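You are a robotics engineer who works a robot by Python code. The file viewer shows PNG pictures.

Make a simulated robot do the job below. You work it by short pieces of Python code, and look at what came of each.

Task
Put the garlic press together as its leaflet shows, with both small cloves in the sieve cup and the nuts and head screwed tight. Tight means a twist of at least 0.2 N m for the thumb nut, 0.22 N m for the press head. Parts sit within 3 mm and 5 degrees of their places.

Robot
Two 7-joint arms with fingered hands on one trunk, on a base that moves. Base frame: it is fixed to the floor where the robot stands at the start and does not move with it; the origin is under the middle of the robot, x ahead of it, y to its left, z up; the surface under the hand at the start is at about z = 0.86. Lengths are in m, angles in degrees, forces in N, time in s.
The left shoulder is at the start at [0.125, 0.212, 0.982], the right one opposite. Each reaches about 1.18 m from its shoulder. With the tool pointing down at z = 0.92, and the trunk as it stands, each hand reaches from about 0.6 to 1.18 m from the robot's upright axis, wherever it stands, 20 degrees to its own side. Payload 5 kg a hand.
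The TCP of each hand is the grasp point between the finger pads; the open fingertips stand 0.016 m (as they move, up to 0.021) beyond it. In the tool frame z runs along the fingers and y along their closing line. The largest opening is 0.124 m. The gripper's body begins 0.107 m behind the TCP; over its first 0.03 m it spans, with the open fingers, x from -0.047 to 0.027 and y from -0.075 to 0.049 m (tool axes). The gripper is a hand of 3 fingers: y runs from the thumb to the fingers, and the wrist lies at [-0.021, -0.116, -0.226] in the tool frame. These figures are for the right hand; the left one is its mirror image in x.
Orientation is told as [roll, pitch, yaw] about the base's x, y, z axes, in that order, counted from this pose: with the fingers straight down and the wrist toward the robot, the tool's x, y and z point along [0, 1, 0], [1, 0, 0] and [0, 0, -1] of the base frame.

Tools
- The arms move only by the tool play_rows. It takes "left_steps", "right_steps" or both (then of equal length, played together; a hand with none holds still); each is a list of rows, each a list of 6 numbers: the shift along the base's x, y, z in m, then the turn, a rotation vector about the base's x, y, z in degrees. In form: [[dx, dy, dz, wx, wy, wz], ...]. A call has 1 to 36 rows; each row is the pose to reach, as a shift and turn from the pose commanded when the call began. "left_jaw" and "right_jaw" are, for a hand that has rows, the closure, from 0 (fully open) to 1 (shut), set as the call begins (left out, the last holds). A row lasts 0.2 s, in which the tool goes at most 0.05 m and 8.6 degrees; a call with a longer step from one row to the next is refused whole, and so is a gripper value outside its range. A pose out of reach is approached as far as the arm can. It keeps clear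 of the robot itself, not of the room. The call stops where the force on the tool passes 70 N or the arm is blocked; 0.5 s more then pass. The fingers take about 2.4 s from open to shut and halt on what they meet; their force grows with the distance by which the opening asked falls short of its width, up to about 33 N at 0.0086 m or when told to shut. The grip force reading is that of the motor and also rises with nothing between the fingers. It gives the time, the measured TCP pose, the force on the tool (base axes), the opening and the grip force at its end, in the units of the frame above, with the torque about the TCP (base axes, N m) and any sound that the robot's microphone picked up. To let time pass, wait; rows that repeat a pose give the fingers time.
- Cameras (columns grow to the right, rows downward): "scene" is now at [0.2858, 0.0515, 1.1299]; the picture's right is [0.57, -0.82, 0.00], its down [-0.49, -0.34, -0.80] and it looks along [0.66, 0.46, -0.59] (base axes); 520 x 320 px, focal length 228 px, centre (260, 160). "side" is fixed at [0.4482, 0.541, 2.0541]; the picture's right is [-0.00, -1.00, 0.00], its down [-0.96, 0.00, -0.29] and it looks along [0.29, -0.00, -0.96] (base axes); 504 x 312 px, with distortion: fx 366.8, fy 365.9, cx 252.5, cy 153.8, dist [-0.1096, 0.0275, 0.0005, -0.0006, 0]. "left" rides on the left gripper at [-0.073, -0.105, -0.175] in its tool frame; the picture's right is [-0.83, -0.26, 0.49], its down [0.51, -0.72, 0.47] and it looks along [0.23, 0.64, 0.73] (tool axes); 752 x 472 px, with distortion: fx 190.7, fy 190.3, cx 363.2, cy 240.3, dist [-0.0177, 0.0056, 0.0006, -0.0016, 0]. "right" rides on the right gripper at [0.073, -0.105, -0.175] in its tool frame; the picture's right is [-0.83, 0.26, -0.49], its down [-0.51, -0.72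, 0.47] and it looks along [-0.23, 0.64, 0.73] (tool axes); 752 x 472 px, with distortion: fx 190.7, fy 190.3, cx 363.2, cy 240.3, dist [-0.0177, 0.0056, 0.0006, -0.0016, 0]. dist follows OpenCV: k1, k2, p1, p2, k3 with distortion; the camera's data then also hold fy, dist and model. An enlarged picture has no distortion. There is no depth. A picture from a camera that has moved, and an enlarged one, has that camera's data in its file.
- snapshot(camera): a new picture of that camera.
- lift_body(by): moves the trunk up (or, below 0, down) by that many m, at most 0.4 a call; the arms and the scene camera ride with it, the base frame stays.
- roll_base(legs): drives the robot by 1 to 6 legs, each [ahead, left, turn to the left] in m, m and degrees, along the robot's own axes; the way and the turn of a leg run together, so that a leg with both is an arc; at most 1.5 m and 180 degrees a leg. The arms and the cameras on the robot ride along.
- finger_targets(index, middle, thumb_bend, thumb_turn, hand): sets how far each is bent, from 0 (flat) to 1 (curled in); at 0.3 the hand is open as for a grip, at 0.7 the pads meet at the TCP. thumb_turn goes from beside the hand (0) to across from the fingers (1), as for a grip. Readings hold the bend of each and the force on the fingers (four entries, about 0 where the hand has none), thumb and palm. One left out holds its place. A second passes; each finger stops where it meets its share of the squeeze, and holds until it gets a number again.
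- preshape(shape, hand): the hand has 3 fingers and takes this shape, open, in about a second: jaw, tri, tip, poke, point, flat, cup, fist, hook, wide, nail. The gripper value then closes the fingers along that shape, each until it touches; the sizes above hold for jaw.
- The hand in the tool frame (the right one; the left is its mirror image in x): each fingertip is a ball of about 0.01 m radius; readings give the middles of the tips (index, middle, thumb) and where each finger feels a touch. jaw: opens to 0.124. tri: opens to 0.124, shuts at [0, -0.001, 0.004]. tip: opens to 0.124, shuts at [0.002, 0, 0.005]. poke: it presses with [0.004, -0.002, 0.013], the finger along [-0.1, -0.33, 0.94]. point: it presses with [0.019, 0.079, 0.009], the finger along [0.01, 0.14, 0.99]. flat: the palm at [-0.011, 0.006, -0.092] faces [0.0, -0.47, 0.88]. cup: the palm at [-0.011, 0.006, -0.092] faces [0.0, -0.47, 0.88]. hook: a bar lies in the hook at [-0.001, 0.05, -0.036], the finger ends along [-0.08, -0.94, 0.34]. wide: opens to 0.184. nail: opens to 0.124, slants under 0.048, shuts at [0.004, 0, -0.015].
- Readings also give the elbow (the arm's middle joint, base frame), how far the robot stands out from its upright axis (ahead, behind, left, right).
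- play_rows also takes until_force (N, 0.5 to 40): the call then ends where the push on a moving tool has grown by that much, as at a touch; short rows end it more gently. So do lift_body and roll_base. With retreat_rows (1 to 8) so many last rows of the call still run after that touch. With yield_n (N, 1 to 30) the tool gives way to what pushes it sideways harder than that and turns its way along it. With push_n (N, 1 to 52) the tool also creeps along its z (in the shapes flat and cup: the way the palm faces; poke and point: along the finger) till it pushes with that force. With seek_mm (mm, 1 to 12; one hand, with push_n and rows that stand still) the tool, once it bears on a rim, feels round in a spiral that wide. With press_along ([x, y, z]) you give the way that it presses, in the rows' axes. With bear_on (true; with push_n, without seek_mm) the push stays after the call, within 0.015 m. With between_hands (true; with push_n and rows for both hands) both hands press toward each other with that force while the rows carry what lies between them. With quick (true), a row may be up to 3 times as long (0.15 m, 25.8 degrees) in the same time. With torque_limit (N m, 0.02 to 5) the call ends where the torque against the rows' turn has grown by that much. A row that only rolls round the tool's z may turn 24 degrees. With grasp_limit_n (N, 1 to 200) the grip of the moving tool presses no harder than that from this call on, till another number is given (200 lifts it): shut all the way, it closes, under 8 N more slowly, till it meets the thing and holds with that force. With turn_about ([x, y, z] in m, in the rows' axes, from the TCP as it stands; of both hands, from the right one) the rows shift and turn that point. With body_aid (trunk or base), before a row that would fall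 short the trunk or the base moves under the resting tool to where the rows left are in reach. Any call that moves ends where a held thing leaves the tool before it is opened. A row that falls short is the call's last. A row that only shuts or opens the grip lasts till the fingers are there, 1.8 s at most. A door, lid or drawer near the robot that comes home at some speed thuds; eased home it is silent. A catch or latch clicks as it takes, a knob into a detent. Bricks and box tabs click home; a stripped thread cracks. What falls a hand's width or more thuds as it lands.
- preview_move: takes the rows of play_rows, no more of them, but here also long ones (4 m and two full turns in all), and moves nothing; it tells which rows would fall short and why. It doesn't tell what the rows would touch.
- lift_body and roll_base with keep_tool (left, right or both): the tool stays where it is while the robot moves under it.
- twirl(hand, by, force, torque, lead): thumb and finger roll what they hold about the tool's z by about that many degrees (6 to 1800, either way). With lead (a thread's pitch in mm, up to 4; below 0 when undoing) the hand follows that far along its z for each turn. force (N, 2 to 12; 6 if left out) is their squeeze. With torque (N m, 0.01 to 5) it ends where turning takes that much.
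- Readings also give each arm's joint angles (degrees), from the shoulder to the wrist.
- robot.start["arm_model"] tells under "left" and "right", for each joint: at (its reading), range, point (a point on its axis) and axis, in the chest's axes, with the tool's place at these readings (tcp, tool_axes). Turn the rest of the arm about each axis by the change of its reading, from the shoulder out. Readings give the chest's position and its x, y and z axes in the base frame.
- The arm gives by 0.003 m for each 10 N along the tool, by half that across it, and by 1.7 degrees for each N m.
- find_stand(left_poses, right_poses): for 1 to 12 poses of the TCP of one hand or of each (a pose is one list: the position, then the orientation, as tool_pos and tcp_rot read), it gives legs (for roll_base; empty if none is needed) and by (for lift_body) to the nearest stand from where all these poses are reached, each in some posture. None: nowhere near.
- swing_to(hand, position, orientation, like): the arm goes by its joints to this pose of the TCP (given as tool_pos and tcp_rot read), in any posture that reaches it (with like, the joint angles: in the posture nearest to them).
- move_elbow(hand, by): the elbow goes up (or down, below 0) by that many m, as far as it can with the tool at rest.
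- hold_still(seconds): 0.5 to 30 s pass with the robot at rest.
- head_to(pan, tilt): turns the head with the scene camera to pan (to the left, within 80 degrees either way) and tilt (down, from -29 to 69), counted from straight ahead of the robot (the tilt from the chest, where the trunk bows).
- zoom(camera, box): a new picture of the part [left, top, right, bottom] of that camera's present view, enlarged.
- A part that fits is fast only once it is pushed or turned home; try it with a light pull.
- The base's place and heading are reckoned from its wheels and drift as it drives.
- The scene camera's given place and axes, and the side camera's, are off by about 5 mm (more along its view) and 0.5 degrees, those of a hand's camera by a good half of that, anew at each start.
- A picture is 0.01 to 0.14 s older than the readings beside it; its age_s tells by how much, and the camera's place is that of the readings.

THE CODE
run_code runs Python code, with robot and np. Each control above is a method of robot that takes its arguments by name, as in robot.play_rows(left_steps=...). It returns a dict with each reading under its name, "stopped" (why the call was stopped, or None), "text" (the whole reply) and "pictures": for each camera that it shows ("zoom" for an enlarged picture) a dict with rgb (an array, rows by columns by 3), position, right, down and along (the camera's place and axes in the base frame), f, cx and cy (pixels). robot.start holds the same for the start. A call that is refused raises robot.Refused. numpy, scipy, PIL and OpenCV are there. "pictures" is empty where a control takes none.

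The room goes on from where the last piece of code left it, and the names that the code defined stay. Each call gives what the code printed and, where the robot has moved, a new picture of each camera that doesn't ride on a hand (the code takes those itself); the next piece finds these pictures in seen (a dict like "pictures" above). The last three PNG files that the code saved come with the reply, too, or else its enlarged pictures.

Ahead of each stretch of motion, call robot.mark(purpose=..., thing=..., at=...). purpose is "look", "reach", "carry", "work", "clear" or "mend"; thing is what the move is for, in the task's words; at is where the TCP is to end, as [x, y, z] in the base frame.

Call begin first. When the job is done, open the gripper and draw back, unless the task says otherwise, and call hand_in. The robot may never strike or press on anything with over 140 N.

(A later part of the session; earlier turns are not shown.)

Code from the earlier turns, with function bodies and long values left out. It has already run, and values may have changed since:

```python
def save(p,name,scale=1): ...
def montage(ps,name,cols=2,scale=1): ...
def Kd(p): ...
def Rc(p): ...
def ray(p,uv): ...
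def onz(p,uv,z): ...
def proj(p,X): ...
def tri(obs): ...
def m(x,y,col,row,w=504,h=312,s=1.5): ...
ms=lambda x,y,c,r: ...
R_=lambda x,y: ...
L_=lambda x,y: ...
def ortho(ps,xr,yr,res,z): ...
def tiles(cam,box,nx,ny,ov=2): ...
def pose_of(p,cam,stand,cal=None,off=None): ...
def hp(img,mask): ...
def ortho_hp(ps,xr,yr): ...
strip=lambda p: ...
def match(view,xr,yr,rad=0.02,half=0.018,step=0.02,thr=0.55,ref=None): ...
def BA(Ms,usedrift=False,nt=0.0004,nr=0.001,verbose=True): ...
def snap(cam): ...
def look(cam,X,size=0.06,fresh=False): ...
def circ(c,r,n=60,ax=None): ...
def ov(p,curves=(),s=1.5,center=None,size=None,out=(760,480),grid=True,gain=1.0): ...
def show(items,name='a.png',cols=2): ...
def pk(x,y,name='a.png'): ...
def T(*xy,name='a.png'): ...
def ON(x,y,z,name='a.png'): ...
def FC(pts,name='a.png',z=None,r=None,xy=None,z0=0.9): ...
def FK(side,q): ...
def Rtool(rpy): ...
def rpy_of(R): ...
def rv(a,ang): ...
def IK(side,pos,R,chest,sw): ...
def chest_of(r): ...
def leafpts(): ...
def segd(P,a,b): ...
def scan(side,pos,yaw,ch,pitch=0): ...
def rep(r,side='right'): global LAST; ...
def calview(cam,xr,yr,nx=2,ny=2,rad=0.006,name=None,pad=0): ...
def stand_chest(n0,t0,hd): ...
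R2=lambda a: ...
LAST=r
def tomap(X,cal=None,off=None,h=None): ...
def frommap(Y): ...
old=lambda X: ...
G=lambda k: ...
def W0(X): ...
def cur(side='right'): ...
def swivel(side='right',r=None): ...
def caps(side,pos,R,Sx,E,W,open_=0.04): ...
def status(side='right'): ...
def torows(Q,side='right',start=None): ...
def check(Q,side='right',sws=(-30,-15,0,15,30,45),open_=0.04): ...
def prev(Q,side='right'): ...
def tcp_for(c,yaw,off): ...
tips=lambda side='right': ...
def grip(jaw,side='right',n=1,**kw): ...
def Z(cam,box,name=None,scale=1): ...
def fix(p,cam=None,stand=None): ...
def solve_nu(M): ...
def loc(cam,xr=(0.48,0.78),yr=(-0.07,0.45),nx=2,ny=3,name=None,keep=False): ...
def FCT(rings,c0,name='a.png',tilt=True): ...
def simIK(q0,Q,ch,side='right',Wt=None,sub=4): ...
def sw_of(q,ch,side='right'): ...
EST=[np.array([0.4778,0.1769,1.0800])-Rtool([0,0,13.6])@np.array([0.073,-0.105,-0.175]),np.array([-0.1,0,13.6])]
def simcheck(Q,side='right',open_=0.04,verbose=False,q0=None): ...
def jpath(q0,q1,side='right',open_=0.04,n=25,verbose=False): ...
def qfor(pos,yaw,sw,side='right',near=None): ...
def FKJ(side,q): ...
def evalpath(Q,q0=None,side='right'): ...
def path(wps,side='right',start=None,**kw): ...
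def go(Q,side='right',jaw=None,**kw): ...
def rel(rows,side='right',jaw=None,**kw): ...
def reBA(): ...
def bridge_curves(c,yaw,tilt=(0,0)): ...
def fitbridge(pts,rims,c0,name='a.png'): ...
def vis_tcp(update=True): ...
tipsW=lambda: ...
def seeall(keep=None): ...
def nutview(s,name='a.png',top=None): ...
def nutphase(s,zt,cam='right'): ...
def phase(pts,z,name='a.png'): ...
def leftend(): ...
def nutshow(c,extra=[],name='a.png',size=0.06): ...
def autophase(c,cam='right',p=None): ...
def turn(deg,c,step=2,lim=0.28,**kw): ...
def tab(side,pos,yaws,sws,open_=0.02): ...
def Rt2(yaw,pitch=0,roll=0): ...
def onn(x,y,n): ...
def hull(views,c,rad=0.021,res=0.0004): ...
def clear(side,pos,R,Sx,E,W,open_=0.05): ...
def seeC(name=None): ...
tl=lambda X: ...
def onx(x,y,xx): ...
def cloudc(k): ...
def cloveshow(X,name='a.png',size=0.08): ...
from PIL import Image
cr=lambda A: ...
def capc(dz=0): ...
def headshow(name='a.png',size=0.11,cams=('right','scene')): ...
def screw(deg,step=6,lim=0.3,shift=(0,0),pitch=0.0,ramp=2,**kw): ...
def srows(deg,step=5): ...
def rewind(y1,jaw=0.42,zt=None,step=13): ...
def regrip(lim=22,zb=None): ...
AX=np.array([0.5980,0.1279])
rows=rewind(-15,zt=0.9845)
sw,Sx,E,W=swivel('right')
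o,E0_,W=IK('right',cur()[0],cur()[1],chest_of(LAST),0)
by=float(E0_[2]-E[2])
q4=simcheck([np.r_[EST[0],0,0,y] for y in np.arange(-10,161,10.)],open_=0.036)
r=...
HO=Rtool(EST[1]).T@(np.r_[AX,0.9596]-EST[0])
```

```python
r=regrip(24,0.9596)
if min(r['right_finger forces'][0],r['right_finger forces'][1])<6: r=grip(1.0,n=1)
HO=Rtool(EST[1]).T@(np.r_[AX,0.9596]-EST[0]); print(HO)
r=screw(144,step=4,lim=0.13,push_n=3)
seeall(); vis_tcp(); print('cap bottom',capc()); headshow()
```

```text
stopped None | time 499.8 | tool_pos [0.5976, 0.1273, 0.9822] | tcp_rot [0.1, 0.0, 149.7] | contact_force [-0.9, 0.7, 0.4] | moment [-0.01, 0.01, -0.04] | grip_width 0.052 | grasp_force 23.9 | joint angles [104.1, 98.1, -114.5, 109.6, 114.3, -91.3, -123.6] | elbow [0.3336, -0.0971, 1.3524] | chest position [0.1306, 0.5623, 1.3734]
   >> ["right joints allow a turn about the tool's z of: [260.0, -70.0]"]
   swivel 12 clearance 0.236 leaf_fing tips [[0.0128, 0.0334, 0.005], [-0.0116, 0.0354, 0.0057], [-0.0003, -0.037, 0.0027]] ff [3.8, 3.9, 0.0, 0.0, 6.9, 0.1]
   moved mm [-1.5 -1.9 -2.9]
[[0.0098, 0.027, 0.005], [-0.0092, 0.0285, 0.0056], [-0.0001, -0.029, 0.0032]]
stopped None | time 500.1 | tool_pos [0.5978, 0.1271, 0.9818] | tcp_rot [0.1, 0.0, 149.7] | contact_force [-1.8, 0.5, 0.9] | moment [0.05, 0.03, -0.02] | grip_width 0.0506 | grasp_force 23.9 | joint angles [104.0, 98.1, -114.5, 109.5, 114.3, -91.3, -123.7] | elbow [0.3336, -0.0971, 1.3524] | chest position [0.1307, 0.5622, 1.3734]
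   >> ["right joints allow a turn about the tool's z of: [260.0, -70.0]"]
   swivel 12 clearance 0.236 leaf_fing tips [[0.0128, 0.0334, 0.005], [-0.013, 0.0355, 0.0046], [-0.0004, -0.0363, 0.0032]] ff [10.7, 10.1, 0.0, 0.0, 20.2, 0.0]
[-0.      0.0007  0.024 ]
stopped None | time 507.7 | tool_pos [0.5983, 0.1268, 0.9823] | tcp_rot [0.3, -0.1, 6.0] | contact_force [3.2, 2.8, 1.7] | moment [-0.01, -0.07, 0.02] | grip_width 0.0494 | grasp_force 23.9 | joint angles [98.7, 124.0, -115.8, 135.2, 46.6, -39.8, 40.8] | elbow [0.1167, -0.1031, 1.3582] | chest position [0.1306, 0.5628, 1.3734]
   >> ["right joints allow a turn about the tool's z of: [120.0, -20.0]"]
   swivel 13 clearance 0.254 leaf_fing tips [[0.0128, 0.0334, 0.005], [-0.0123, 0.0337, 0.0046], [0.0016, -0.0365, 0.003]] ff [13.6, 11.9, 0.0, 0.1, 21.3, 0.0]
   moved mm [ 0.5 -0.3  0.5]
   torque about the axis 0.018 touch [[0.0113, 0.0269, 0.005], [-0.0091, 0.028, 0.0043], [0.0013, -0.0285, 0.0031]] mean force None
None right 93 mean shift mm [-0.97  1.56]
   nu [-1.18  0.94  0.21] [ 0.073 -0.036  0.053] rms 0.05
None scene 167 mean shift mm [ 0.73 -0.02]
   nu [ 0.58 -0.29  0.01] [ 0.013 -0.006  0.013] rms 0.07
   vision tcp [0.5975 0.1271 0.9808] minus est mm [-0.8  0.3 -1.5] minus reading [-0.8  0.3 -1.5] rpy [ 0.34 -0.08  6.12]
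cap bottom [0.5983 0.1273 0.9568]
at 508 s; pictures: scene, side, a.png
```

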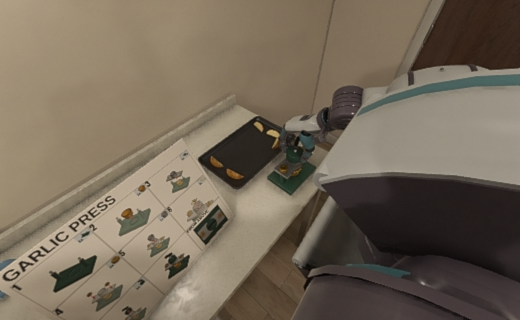

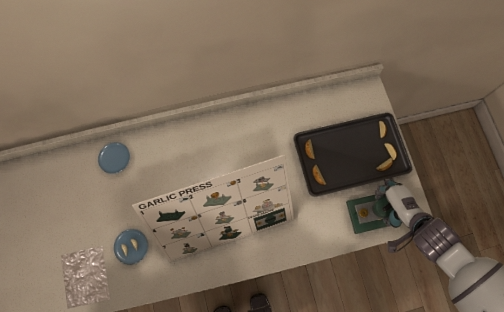

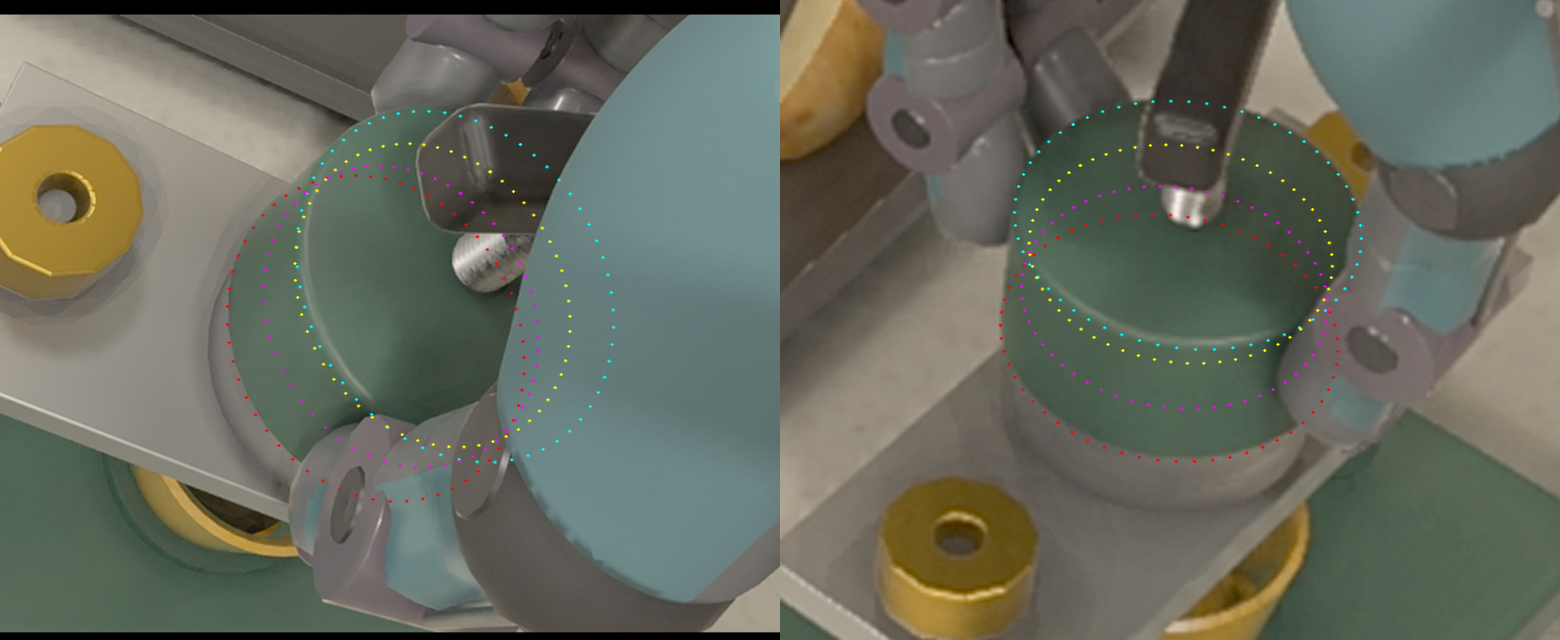

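```python
def capz(name='b.png'):
    X=np.r_[AX,0.965]; p=look('scene',X,0.07,fresh=False); im,p2=ov(p,[],center=X,size=0.07,out=(900,800),gain=1.6)
    return im,p2
CZ={756:capz()}
r=screw(105,step=3.5,lim=0.13,push_n=3,shift=(0.0004,0.0005))
seeall(); vis_tcp(); print('cap bottom',capc()); headshow()
```

```text
stopped None | time 514.1 | tool_pos [0.5977, 0.1267, 0.9788] | tcp_rot [0.3, -0.4, -98.9] | contact_force [2.1, -2.4, 2.3] | moment [-0.07, -0.01, 0.05] | grip_width 0.0484 | grasp_force 23.9 | joint angles [124.2, 97.8, -138.5, 133.5, 55.8, -109.6, 156.1] | elbow [0.3388, -0.0929, 1.3277] | chest position [0.1309, 0.5624, 1.3734]
   >> ["right joints allow a turn about the tool's z of: [10.0, -130.0]"]
   swivel 9 clearance 0.180 leaf_cam tips [[0.0128, 0.0334, 0.005], [-0.0123, 0.0349, 0.0053], [0.0016, -0.0365, 0.003]] ff [13.2, 12.7, 0.1, 0.1, 22.7, 0.0]
   moved mm [-0.6 -0.1 -3.5]
   torque about the axis 0.048 touch [[0.0107, 0.0262, 0.0045], [-0.0087, 0.028, 0.006], [-0.0002, -0.0293, 0.0026]] mean force None
None right 49 mean shift mm [-0.65  1.05]
   nu [-1.22  1.48 -0.83] [-0.058 -0.037  0.123] rms 0.05
None scene 157 mean shift mm [ 0.64 -0.  ]
   nu [ 0.46 -0.42 -0.2 ] [ 0.019 -0.017  0.016] rms 0.06
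   vision tcp [0.5978 0.1283 0.98  ] minus est mm [0.1 1.6 1.2] minus reading [0.1 1.6 1.2] rpy [  0.22  -0.4  -98.77]
cap bottom [0.5977 0.1274 0.956 ]
at 514 s; pictures: scene, side, a.png
```

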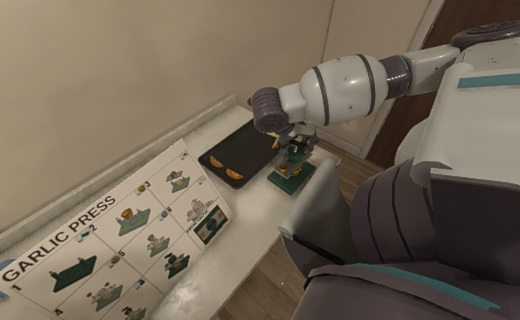

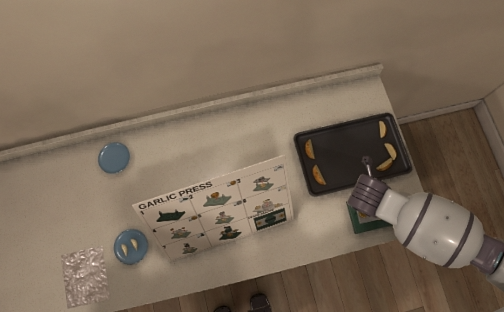

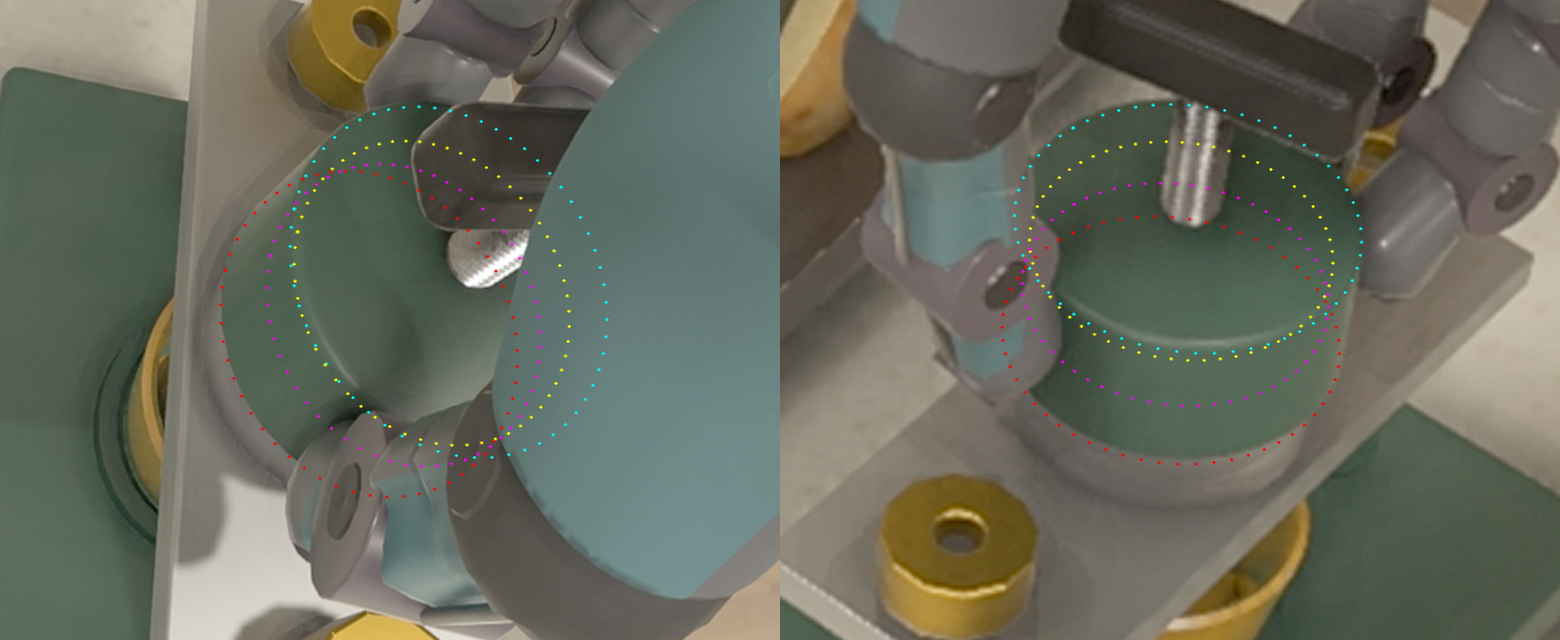

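```python
CZ[861]=capz()
def rimz(im,p2):
    g=im.astype(float); out=[]
    q=fix(p2)
    for x_ in range(430,620,10):
        col=g[:,x_-4:x_+5].mean(1); s=col[:,1]-col[:,0]
        s=np.convolve(s,np.ones(5)/5,'same'); d=-np.gradient(s); ys=np.arange(560,760); y=ys[d[ys].argmax()]
        w=np.clip(d[y-6:y+7],0,None); y=(np.arange(y-6,y+7)*w).sum()/w.sum()
        O,V=ray(q,(x_,y)); # intersect with the cylinder r=0.0294
        a=V[:2]@V[:2]; b=2*(O[:2]-AX)@V[:2]; c=(O[:2]-AX)@(O[:2]-AX)-0.0294**2; t=(-b-np.sqrt(b*b-4*a*c))/(2*a); out.append((O+t*V)[2])
    return np.median(out),np.std(out)
for k,v in CZ.items(): print(k,rimz(*v))
Image.fromarray(np.hstack([v[0][:,50:830] for v in CZ.values()])).save('b.png')
simcheck([np.r_[EST[0],0,0,y] for y in np.arange(-90,181,10.)],open_=0.036)
for dz in (0.02,0.04):
    simcheck([np.r_[EST[0]+[0,0,dz*np.exp(-((y-30)/50)**2)],0,0,y] for y in np.arange(-90,181,10.)],open_=0.036)
```

```text
756 (np.float64(0.9590578270752753), np.float64(0.00016889747619163126))
861 (np.float64(0.9581147775179742), np.float64(0.00014722681978172723))
rows 28 sw [8, 7, 6, 6, 6, 7, 8, 9, 11, 14, 18, 23, 29, 30, 25, 23, 21, 20, 19, 18, 17, 17, 16, 16, 15, 15, 14, 14] 
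  min clear 0.165 leaf_cam row 2 margins [47. 24. 10.  2. 39.  7. 25.] min|q6| 19.0 max step [11.  3.  7.  3. 24.  9. 30.] end [  87.   93.  -99.  113.  105.  -99. -143.]
rows 28 sw [8, 7, 6, 6, 6, 6, 7, 8, 10, 13, 16, 21, 25, 24, 21, 19, 18, 17, 17, 16, 16, 16, 15, 15, 15, 14, 14, 14] 
  min clear 0.165 leaf_cam row 2 margins [47. 23. 10.  2. 40.  7. 25.] min|q6| 24.0 max step [ 8.  3.  5.  3. 18.  9. 25.] end [  90.   93. -102.  113.  105.  -99. -143.]
rows 28 sw [8, 7, 6, 6, 6, 6, 6, 7, 9, 11, 14, 18, 21, 20, 18, 16, 15, 15, 15, 15, 15, 15, 15, 14, 14, 14, 14, 13] 
  min clear 0.166 leaf_cam row 2 margins [47. 22. 10.  2. 41.  7. 25.] min|q6| 28.0 max step [ 6.  4.  5.  3. 16.  9. 22.] end [  93.   93. -105.  113.  104. -100. -143.]
at 514 s; pictures: b.png
```

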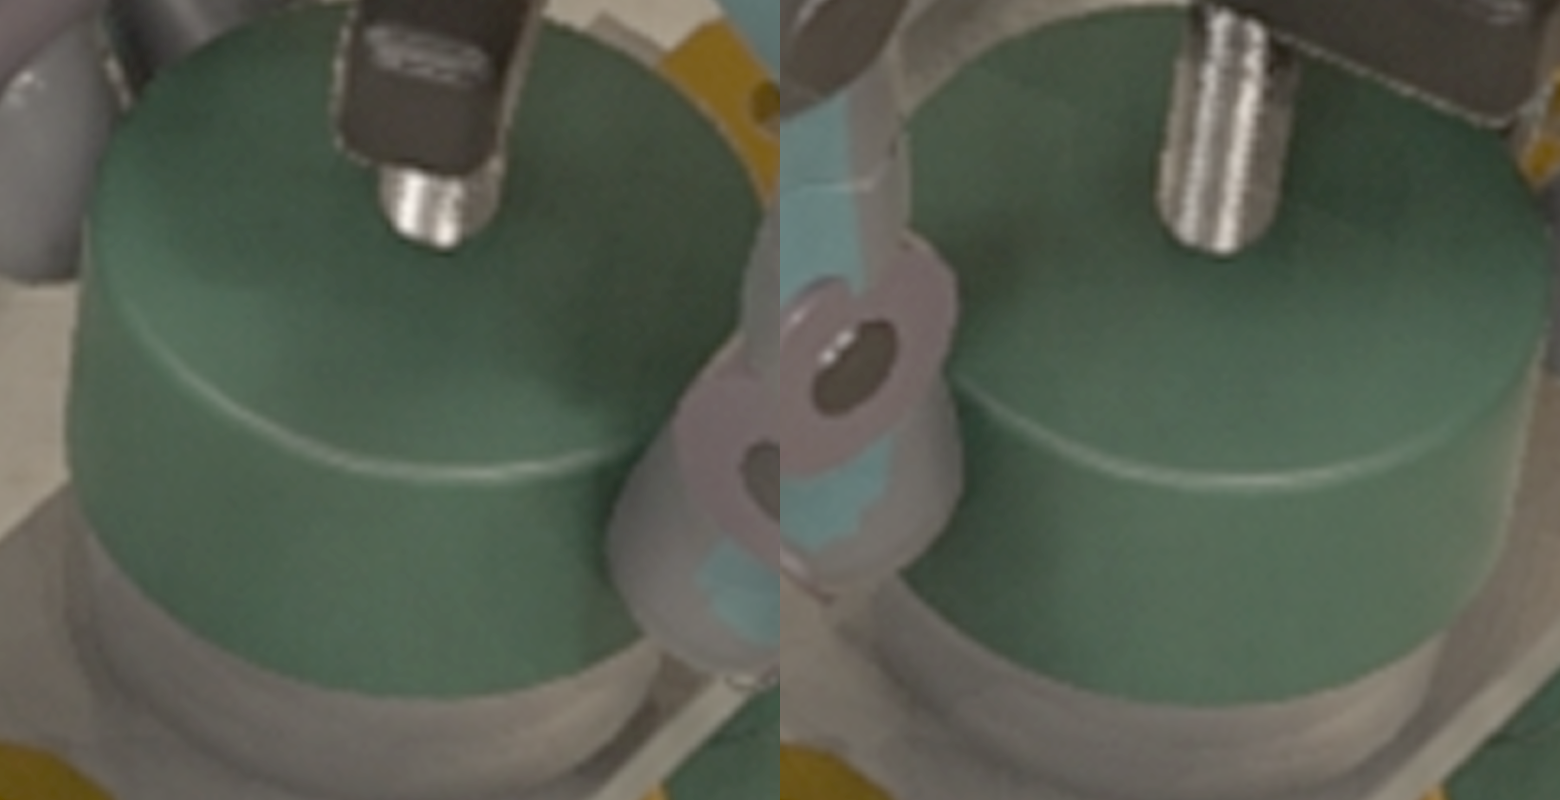

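```python
ZB=0.9578
r=rel(rewind(-15,zt=ZB+0.025),jaw=0.38)
q4=simcheck([np.r_[EST[0],0,0,y] for y in np.arange(-10,171,10.)],open_=0.036)
if np.abs(q4[:,5]).min()<21:
    sw,Sx,E,W=swivel('right'); o,E0_,W=IK('right',cur()[0],cur()[1],chest_of(LAST),1); by=float(E0_[2]-E[2]); print(sw,by)
    r=robot.move_elbow(hand='right',by=round(by,3)); rep(r); status()
seeall(); vis_tcp()
q4=simcheck([np.r_[EST[0],0,0,y] for y in np.arange(-10,171,10.)],open_=0.036)
if np.abs(q4[:,5]).min()>=21:
    r=rel(rewind(165,zt=ZB+0.025)[1:])
    seeall(); vis_tcp()
HO=Rtool(EST[1]).T@(np.r_[AX,ZB]-EST[0]); print(HO); headshow()
```

```text
stopped None | time 518.5 | tool_pos [0.5976, 0.1288, 0.9832] | tcp_rot [-0.3, 0.3, -15.3] | contact_force [-0.6, 0.0, -0.7] | moment [-0.02, 0.0, -0.01] | grip_width 0.0768 | grasp_force 0.1 | joint angles [92.4, 119.1, -113.3, 139.7, 30.3, -54.1, 76.5] | elbow [0.1551, -0.1065, 1.3784] | chest position [0.1302, 0.5621, 1.3733]
   >> ["right joints allow a turn about the tool's z of: [100.0, -40.0]"]
   swivel 17 clearance 0.247 leaf_cam tips [[0.0121, 0.0479, 0.0043], [-0.0121, 0.0476, 0.0049], [0.0002, -0.0498, 0.0043]] ff [0.1, 0.0, 0.0, 0.0, 0.1, 0.0]
   moved mm [-0.1  2.1  4.4]
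rows 19 sw [18, 21, 25, 31, 41, 65, 72, 77, 80, 82, 84, 85, 86, 87, 88, 88, 89, 90, 91] 
  min clear 0.208 leaf_fing row 11 margins [ 30.  -0.  35.   5.  94.  62. 101.] min|q6| 9.0 max step [40.  5. 23.  3. 17. 23. 19.] end [-36. 147. -30. 112. -10.  51.  -6.]
16.8349494992537 -0.10275320825554934
stopped None | time 520.1 | tool_pos [0.5979, 0.1284, 0.9833] | tcp_rot [-0.2, 0.3, -15.4] | contact_force [0.3, 0.0, 0.3] | moment [0.02, 0.0, 0.04] | grip_width 0.0768 | grasp_force 0.0 | joint angles [113.7, 125.8, -124.9, 139.8, 34.2, -61.4, 62.6] | elbow [0.113, -0.0935, 1.2864] | chest position [0.1315, 0.5628, 1.3717]
   swivel 2 clearance 0.248 leaf_cam tips [[0.0121, 0.0479, 0.0043], [-0.0121, 0.0476, 0.0049], [0.0002, -0.0498, 0.0043]] ff [0.0, 0.1, 0.0, 0.0, 0.0, 0.1]
None right 76 mean shift mm [-1.55  0.5 ]
   nu [-1.45  0.21  0.5 ] [0.036 0.033 0.019] rms 0.07
None scene 169 mean shift mm [ 0.78 -0.03]
   nu [ 0.69 -0.33 -0.07] [ 0.014 -0.007  0.012] rms 0.07
   vision tcp [0.5971 0.128  0.9827] minus est mm [-0.2 -0.  -0.1] minus reading [-0.8 -0.4 -0.6] rpy [ -0.21   0.41 -15.41]
rows 19 sw [4, 7, 11, 15, 19, 19, 17, 15, 14, 13, 13, 13, 13, 13, 13, 13, 13, 13, 13] 
  min clear 0.208 leaf_fing row 11 margins [58. 21. 24.  5. 43. 17. 36.] min|q6| 29.0 max step [ 6.  3.  4.  3. 16.  8. 22.] end [  99.   95. -110.  112.  108.  -98. -136.]
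stopped None | time 524.0 | tool_pos [0.5988, 0.1283, 0.9811] | tcp_rot [0.2, 0.0, 165.2] | contact_force [0.8, 0.3, 0.2] | moment [0.01, -0.01, 0.01] | grip_width 0.0768 | grasp_force 0.0 | joint angles [97.4, 95.1, -108.6, 110.9, 110.2, -95.8, -133.3] | elbow [0.357, -0.0896, 1.3624] | chest position [0.1311, 0.5626, 1.3721]
   >> ["right joints allow a turn about the tool's z of: [130.0, -50.0]"]
   swivel 13 clearance 0.242 leaf_fing tips [[0.0121, 0.0479, 0.0043], [-0.0121, 0.0476, 0.0049], [0.0002, -0.0498, 0.0043]] ff [0.0, 0.1, 0.1, 0.0, 0.0, 0.1]
   moved mm [ 0.9 -0.1 -2.2]
None right 37 mean shift mm [0.95 1.27]
   nu [1.02 1.17 0.34] [-0.003  0.    -0.002] rms 0.09
None scene 161 mean shift mm [ 0.74 -0.08]
   nu [ 0.48 -0.4  -0.14] [ 0.016 -0.019  0.013] rms 0.07
   vision tcp [0.5991 0.1291 0.9819] minus est mm [ 0.4  1.4 -0.9] minus reading [0.3 0.8 0.8] rpy [  0.13  -0.13 165.2 ]
[0.0014 0.0007 0.0241]
at 524 s; pictures: scene, side, a.png
```

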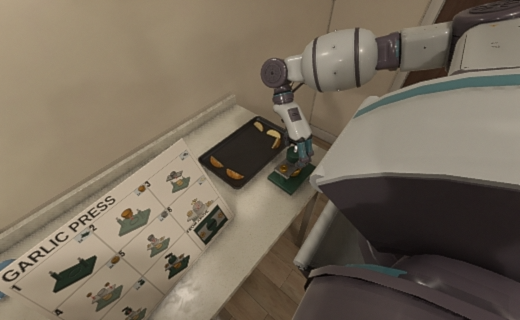

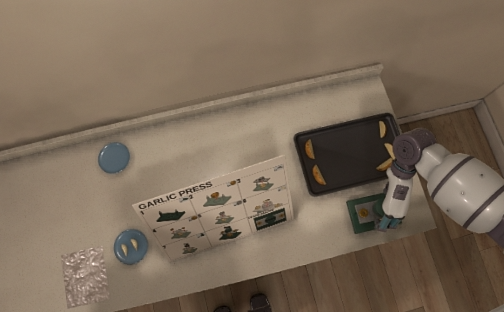

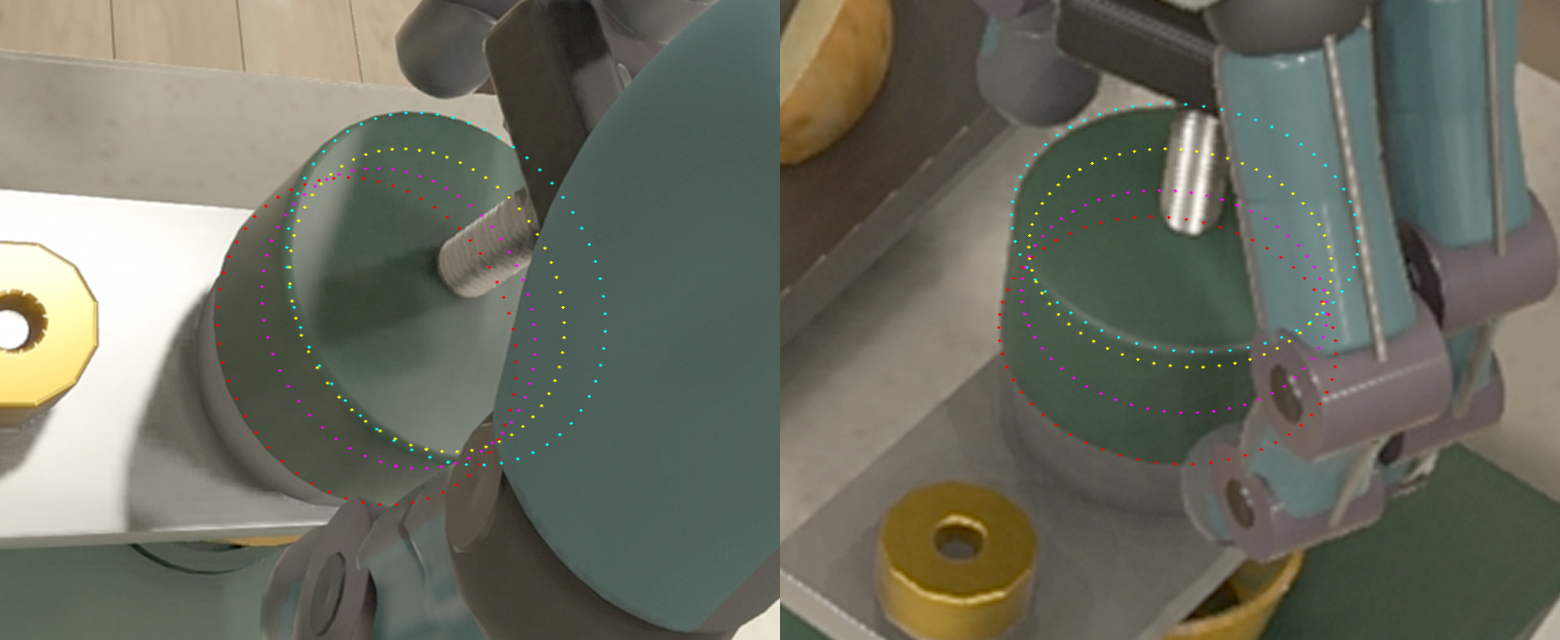

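```python
r=regrip(24,ZB+0.001)
if min(r['right_finger forces'][0],r['right_finger forces'][1])<6: r=grip(1.0,n=1)
HO=Rtool(EST[1]).T@(np.r_[AX,ZB]-EST[0]); print(HO)
r=screw(162,step=4.5,lim=0.13,push_n=3)
seeall(); vis_tcp(); print('cap bottom',capc(),rimz(*capz())); headshow()
```

```text
stopped None | time 525.5 | tool_pos [0.5982, 0.1265, 0.9829] | tcp_rot [0.2, -0.2, 165.0] | contact_force [-1.7, 0.2, -0.6] | moment [0.01, 0.01, 0.03] | grip_width 0.0518 | grasp_force 24.6 | joint angles [97.4, 95.3, -108.5, 110.9, 110.1, -96.0, -133.3] | elbow [0.3571, -0.0907, 1.3573] | chest position [0.131, 0.5626, 1.372]
   >> ["right joints allow a turn about the tool's z of: [130.0, -50.0]"]
   swivel 13 clearance 0.245 leaf_fing tips [[0.0116, 0.0347, 0.0052], [-0.0115, 0.0356, 0.0052], [0.0003, -0.0383, 0.0032]] ff [3.3, 4.2, 0.0, 0.0, 5.8, 0.0]
   moved mm [-0.6 -1.8  1.8]
[[0.0095, 0.0284, 0.0044], [-0.0092, 0.0277, 0.0034], [-0.0012, -0.029, 0.0038]]
stopped None | time 525.9 | tool_pos [0.5979, 0.1257, 0.9827] | tcp_rot [0.2, -0.3, 165.0] | contact_force [-1.8, 1.0, 0.7] | moment [0.01, 0.03, -0.05] | grip_width 0.0491 | grasp_force 23.8 | joint angles [97.3, 95.2, -108.5, 110.8, 110.2, -96.0, -133.3] | elbow [0.3571, -0.0907, 1.3573] | chest position [0.131, 0.5625, 1.372]
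   >> ["right joints allow a turn about the tool's z of: [130.0, -50.0]"]
   swivel 13 clearance 0.246 leaf_fing tips [[0.0128, 0.0327, 0.0053], [-0.0123, 0.0345, 0.0056], [0.0016, -0.0364, 0.0032]] ff [10.3, 12.5, 0.0, 0.0, 21.5, 0.0]
[-0.0001  0.0006  0.025 ]
stopped None | time 533.5 | tool_pos [0.5984, 0.1284, 0.9807] | tcp_rot [0.3, -0.4, 3.0] | contact_force [2.3, 3.7, 1.5] | moment [-0.05, -0.04, -0.01] | grip_width 0.0486 | grasp_force 23.8 | joint angles [94.6, 122.9, -114.0, 136.0, 41.5, -39.3, 49.5] | elbow [0.1255, -0.1046, 1.3743] | chest position [0.1312, 0.5633, 1.372]
   >> ["right joints allow a turn about the tool's z of: [120.0, -20.0]"]
   swivel 16 clearance 0.254 leaf_fing tips [[0.0128, 0.0327, 0.0053], [-0.0123, 0.0345, 0.0056], [-0.0002, -0.0358, 0.0031]] ff [13.1, 14.1, 0.0, 0.0, 22.5, 0.0]
   moved mm [ 0.5  2.7 -2. ]
   torque about the axis -0.013 touch [[0.0096, 0.0271, 0.0038], [-0.01, 0.0279, 0.0041], [0.0, -0.029, 0.0025]] mean force None
None right 88 mean shift mm [-0.25  0.37]
   nu [0.03 0.27 0.99] [-0.061  0.053  0.114] rms 0.07
None scene 165 mean shift mm [0.81 0.02]
   nu [ 0.72 -0.19 -0.04] [ 0.004 -0.003  0.016] rms 0.07
   vision tcp [0.5976 0.1279 0.9802] minus est mm [-0.8 -0.5 -0.5] minus reading [-0.8 -0.5 -0.5] rpy [ 0.41 -0.36  3.09]
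cap bottom [0.5984 0.128  0.9552] (np.float64(0.9568792969926884), np.float64(0.00018850900210304209))
at 533 s; pictures: scene, side, a.png
```

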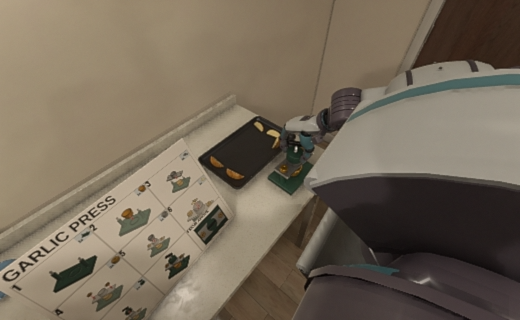

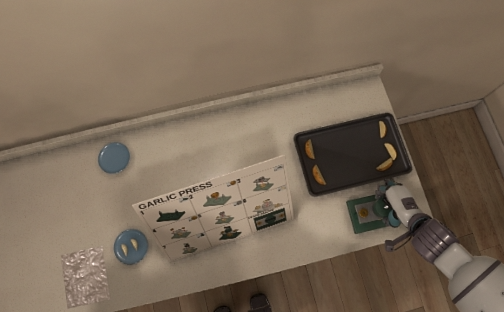

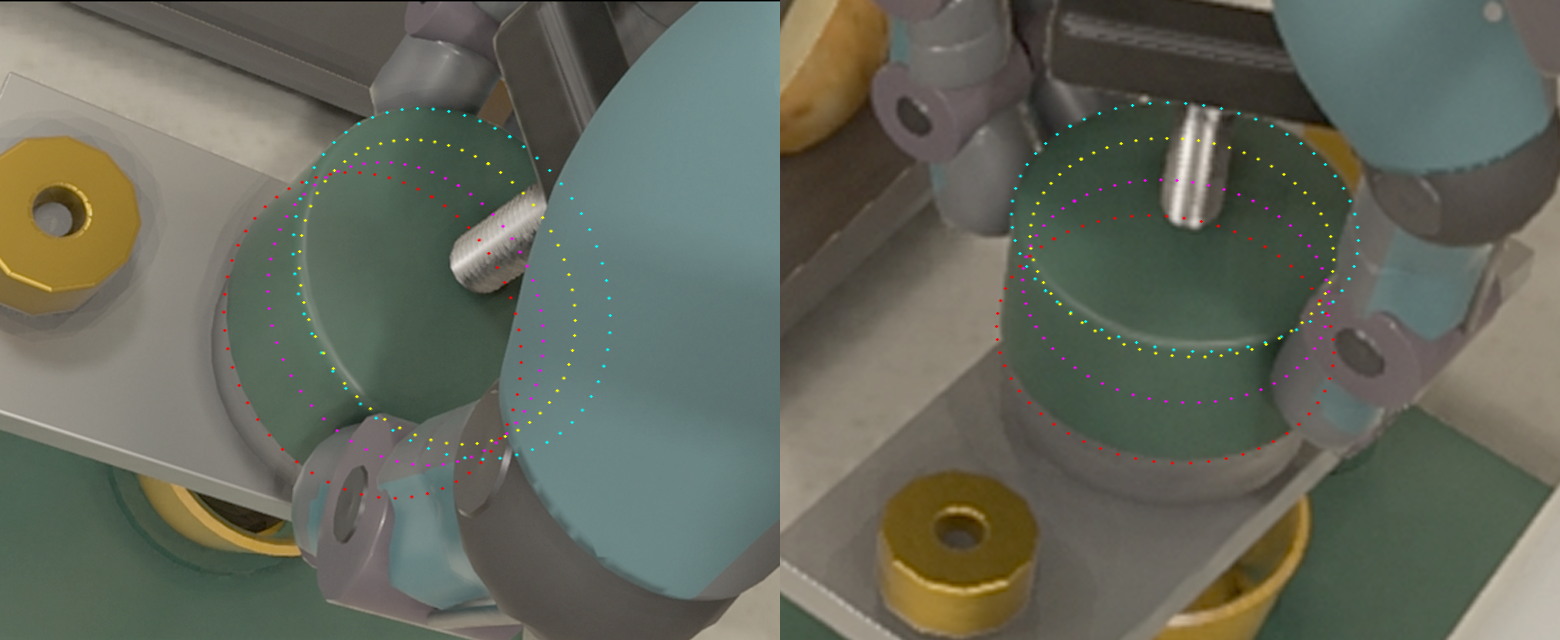

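```python
r=screw(102,step=3,lim=0.13,push_n=3,shift=(0.0002,0.0003))
seeall(); vis_tcp(); print('cap bottom',capc(),rimz(*capz())); headshow()
```

```text
stopped stopped in row 31 (right hand): the torque grew by the amount asked; the commanded pose is now the measured one | time 540.7 | tool_pos [0.5997, 0.1274, 0.9792] | tcp_rot [0.2, -0.2, -87.0] | contact_force [0.8, -0.1, 1.0] | moment [-0.07, -0.02, 0.11] | grip_width 0.0479 | grasp_force 24.4 | joint angles [113.9, 99.8, -129.6, 136.2, 48.2, -105.3, 145.4] | elbow [0.3198, -0.1007, 1.334] | chest position [0.1314, 0.5613, 1.3718]
   >> ["right joints allow a turn about the tool's z of: [30.0, -110.0]", 'stopped in row 31 (right hand): the torque grew by the amount asked; the commanded pose is now the measured one']
   swivel 10 clearance 0.168 leaf_cam tips [[0.0122, 0.0321, 0.0057], [-0.0131, 0.0332, 0.0042], [-0.0008, -0.0371, 0.0034]] ff [11.5, 14.0, 0.1, 0.1, 23.6, 0.0]
   moved mm [ 1.3 -1.  -1.5]
   torque about the axis 0.109 touch [[0.0103, 0.0274, 0.0038], [-0.0114, 0.028, 0.0044], [-0.0014, -0.0294, 0.0015]] mean force None
None right 48 mean shift mm [-1.22  2.55]
   nu [-1.51  2.62 -0.7 ] [-0.043 -0.026 -0.049] rms 0.06
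None scene 171 mean shift mm [0.66 0.06]
   nu [ 0.69 -0.22 -0.2 ] [ 0.01  -0.006  0.01 ] rms 0.06
   vision tcp [0.5991 0.1277 0.979 ] minus est mm [-0.6  0.3 -0.2] minus reading [-0.6  0.3 -0.2] rpy [  0.36  -0.23 -86.97]
cap bottom [0.5992 0.1269 0.954 ] (np.float64(0.9559760941111577), np.float64(0.0002302462609936523))
at 541 s; pictures: scene, side, a.png
```

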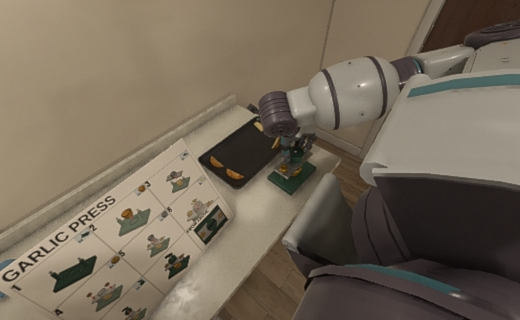

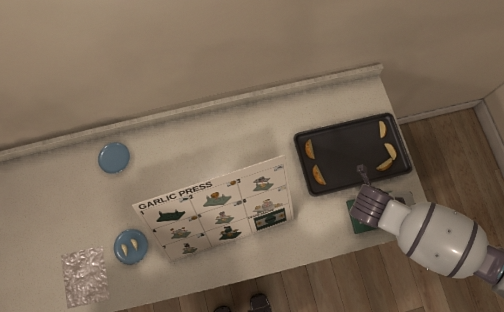

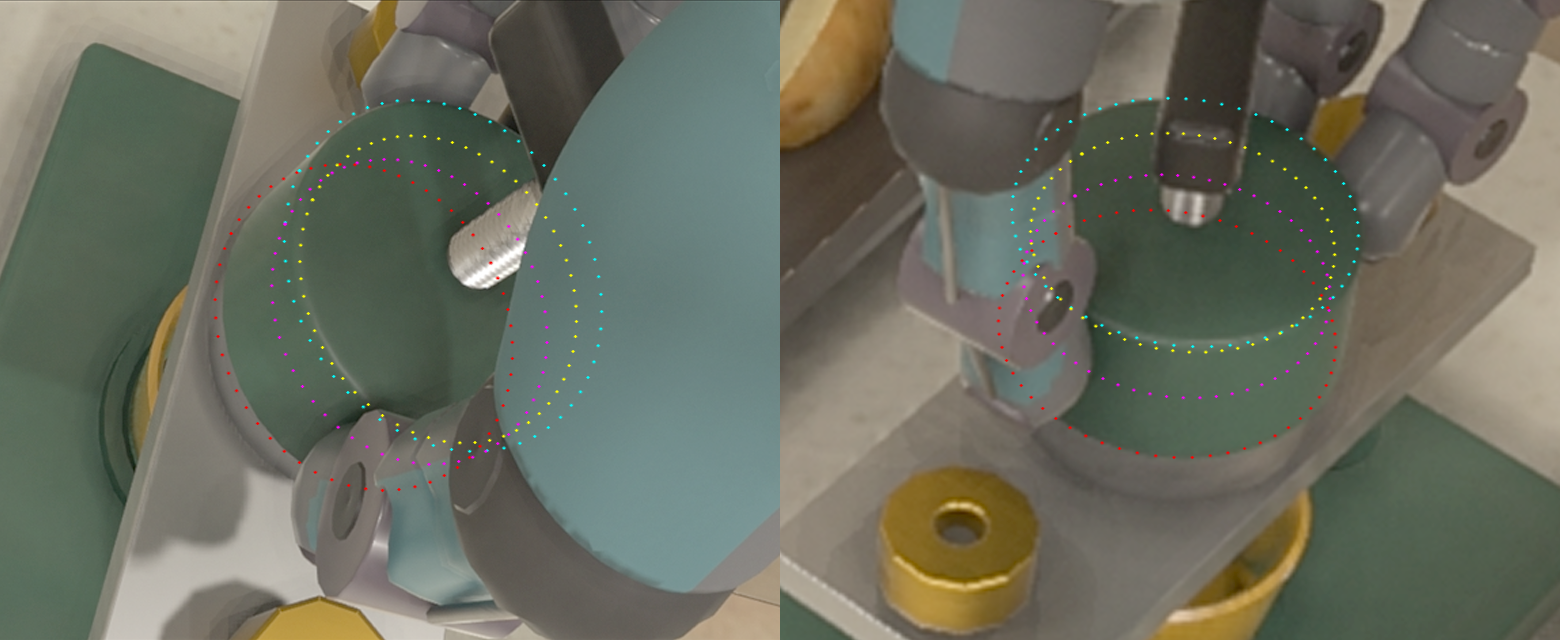

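```python
print(robot.preview_move(right_steps=srows(21,1.5))['text'])
HO=Rtool(EST[1]).T@(np.r_[AX,0.9558]-EST[0]); print(HO)
r=screw(21,step=1.5,lim=0.22,pitch=0.003)
print(r['text'])
seeall(); vis_tcp(); print('cap bottom',capc(),rimz(*capz())); headshow()
```

```text
every row is in reach
right fingertips at the last pose, as now bent (base frame): [[0.601, 0.092, 0.973], [0.577, 0.099, 0.974], [0.61, 0.162, 0.975]]
[-0.0012 -0.0004  0.0232]
stopped stopped in row 6 (right hand): the torque grew by the amount asked; the commanded pose is now the measured one | time 543.1 | tool_pos [0.5993, 0.1271, 0.9792] | tcp_rot [0.6, -0.5, -93.0] | contact_force [0.2, -0.2, 0.9] | moment [0.0, -0.01, 0.27] | grip_width 0.0476 | grasp_force 23.7 | joint angles [111.1, 97.1, -128.5, 134.3, 52.4, -106.0, 152.2] | elbow [0.3378, -0.0961, 1.3492] | chest position [0.1273, 0.5617, 1.3761]
   >> ["right joints allow a turn about the tool's z of: [20.0, -120.0]", 'stopped in row 6 (right hand): the torque grew by the amount asked; the commanded pose is now the measured one']
   swivel 11 clearance 0.172 leaf_cam tips [[0.0125, 0.0317, 0.005], [-0.0131, 0.0332, 0.0042], [0.0005, -0.0373, 0.0027]] ff [12.1, 12.6, 0.0, 0.0, 22.6, 0.1]
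   moved mm [-0.4 -0.3  0. ]
   torque about the axis 0.27 touch [[0.01, 0.0256, 0.0045], [-0.0109, 0.0272, 0.004], [0.0005, -0.0302, 0.0032]] mean force None
time: 543.1
left_tool_pos: [0.3238, 1.2796, 1.16]
left_tcp_rot: [0.0, 0.0, 18.2]
left_contact_force: [-1.2, -0.1, 0.2]
left_moment: [-0.04, -0.03, 0.02]
left_grip_width: 0.1238
left_grasp_force: 0.1
left_shape: jaw
left_bend: [0.3, 0.3, 0.3, 0.97]
left_finger forces: [0.1, 0.1, 0.0, 0.0, 0.0, 0.0]
left_fingertips: [[-0.0083, 0.0711, 0.0042], [0.0159, 0.0724, 0.0053], [-0.0002, -0.0721, 0.0025]]
left_joint angles: [-49.6, 63.1, 71.6, 121.7, 79.5, -69.4, 6.4]
left_elbow: [-0.2011, 1.1429, 1.2667]
right_tool_pos: [0.5993, 0.1271, 0.9792]
right_tcp_rot: [0.6, -0.5, -93.0]
right_contact_force: [0.2, -0.2, 0.9]
right_moment: [0.0, -0.01, 0.27]
right_grip_width: 0.0476
right_grasp_force: 23.7
right_shape: tri
right_bend: [0.55, 0.55, 0.56, 1.0]
right_finger forces: [12.1, 12.6, 0.0, 0.0, 22.6, 0.1]
right_fingertips: [[0.0125, 0.0317, 0.005], [-0.0131, 0.0332, 0.0042], [0.0005, -0.0373, 0.0027]]
right_touch: [[0.01, 0.0256, 0.0045], [-0.0109, 0.0272, 0.004], [0.0005, -0.0302, 0.0032]]
right_joint angles: [111.1, 97.1, -128.5, 134.3, 52.4, -106.0, 152.2]
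right_elbow: [0.3378, -0.0961, 1.3492]
right joints allow a turn about the tool's z of: [20.0, -120.0]
trunk travel left (down, up): [-0.557, 0.007]
robot x, y, heading: [0.1359, 0.5672, 18.0]
stands out: [0.496, 0.26, 0.745, 0.775]
chest position: [0.1273, 0.5617, 1.3761]
chest axes: [[0.9397, 0.3085, -0.1475], [-0.3119, 0.9501, 0.0], [0.1401, 0.046, 0.9891]]
head pan, tilt: [-55.0, 48.1]
stopped in row 6 (right hand): the torque grew by the amount asked; the commanded pose is now the measured one
None right 48 mean shift mm [-1.71  0.77]
   nu [-1.57  1.7   0.79] [-0.121 -0.004  0.057] rms 0.05
None scene 172 mean shift mm [0.7  0.06]
   nu [ 0.55 -0.34 -0.04] [ 0.021 -0.01   0.014] rms 0.07
   vision tcp [0.5986 0.1273 0.979 ] minus est mm [-0.7  0.2 -0.2] minus reading [-0.7  0.2 -0.2] rpy [  0.56  -0.47 -92.88]
cap bottom [0.5976 0.1275 0.9559] (np.float64(0.9560360746745096), np.float64(0.00025356711860295087))
at 543 s; pictures: scene, side, a.png
```

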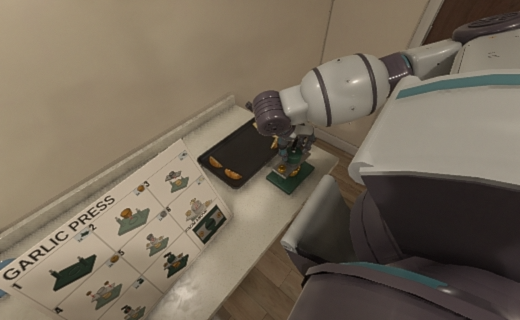

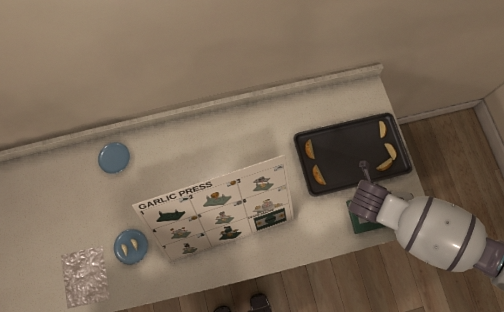

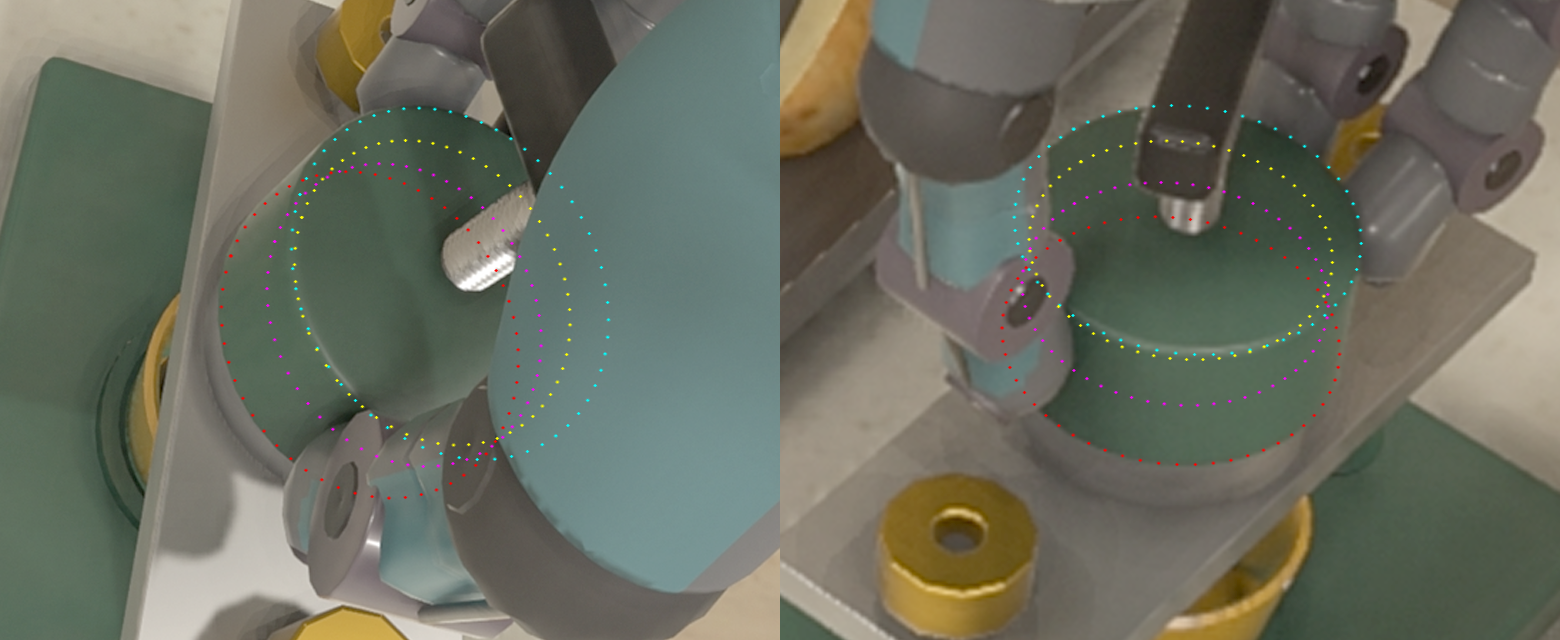

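```python
p=EST[0].copy(); c=p+Rtool(EST[1])@HO; rows=[]
for a in (-1.0,-2.0,-2.5,-2.5,-2.5):
    d=rv([0,0,1],np.radians(a))@(p-c)+c-p; rows.append([d[0],d[1],0,0,0,a])
r=rel(rows,torque_limit=0.16)
print(r['right_moment'],r.get('right_mean force'),r.get('right_touch'))
seeall(); vis_tcp(); print(rimz(*capz())); headshow()
```

```text
stopped None | time 544.9 | tool_pos [0.5994, 0.1272, 0.9793] | tcp_rot [0.7, -0.4, -95.0] | contact_force [1.1, -1.8, 1.1] | moment [-0.01, -0.04, 0.36] | grip_width 0.0476 | grasp_force 24.2 | joint angles [109.3, 96.0, -127.7, 133.5, 53.9, -105.9, 154.8] | elbow [0.3426, -0.0953, 1.3493] | chest position [0.1248, 0.5592, 1.3788]
   >> ["right joints allow a turn about the tool's z of: [20.0, -120.0]"]
   swivel 12 clearance 0.174 leaf_cam tips [[0.0125, 0.0317, 0.005], [-0.0128, 0.0328, 0.0053], [-0.0012, -0.0362, 0.0025]] ff [13.0, 13.4, 0.0, 0.0, 22.5, 0.1]
   moved mm [0.1 0.1 0.1]
[-0.01, -0.04, 0.36] [1.73, -1.81, 0.78] [[0.0098, 0.0269, 0.0051], [-0.0113, 0.0262, 0.0038], [-0.0011, -0.0285, 0.0036]]
None right 47 mean shift mm [-0.19  0.2 ]
   nu [-0.73  1.   -0.43] [-0.131 -0.064  0.037] rms 0.05
None scene 167 mean shift mm [0.71 0.08]
   nu [ 0.63 -0.45  0.06] [ 0.029 -0.004  0.018] rms 0.08
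   vision tcp [0.5988 0.1275 0.979 ] minus est mm [ 0.2  0.3 -0. ] minus reading [-0.6  0.3 -0.3] rpy [  0.7   -0.52 -94.94]
(np.float64(0.9560407500823749), np.float64(0.00019883269744676912))
at 545 s; pictures: scene, side, a.png
```

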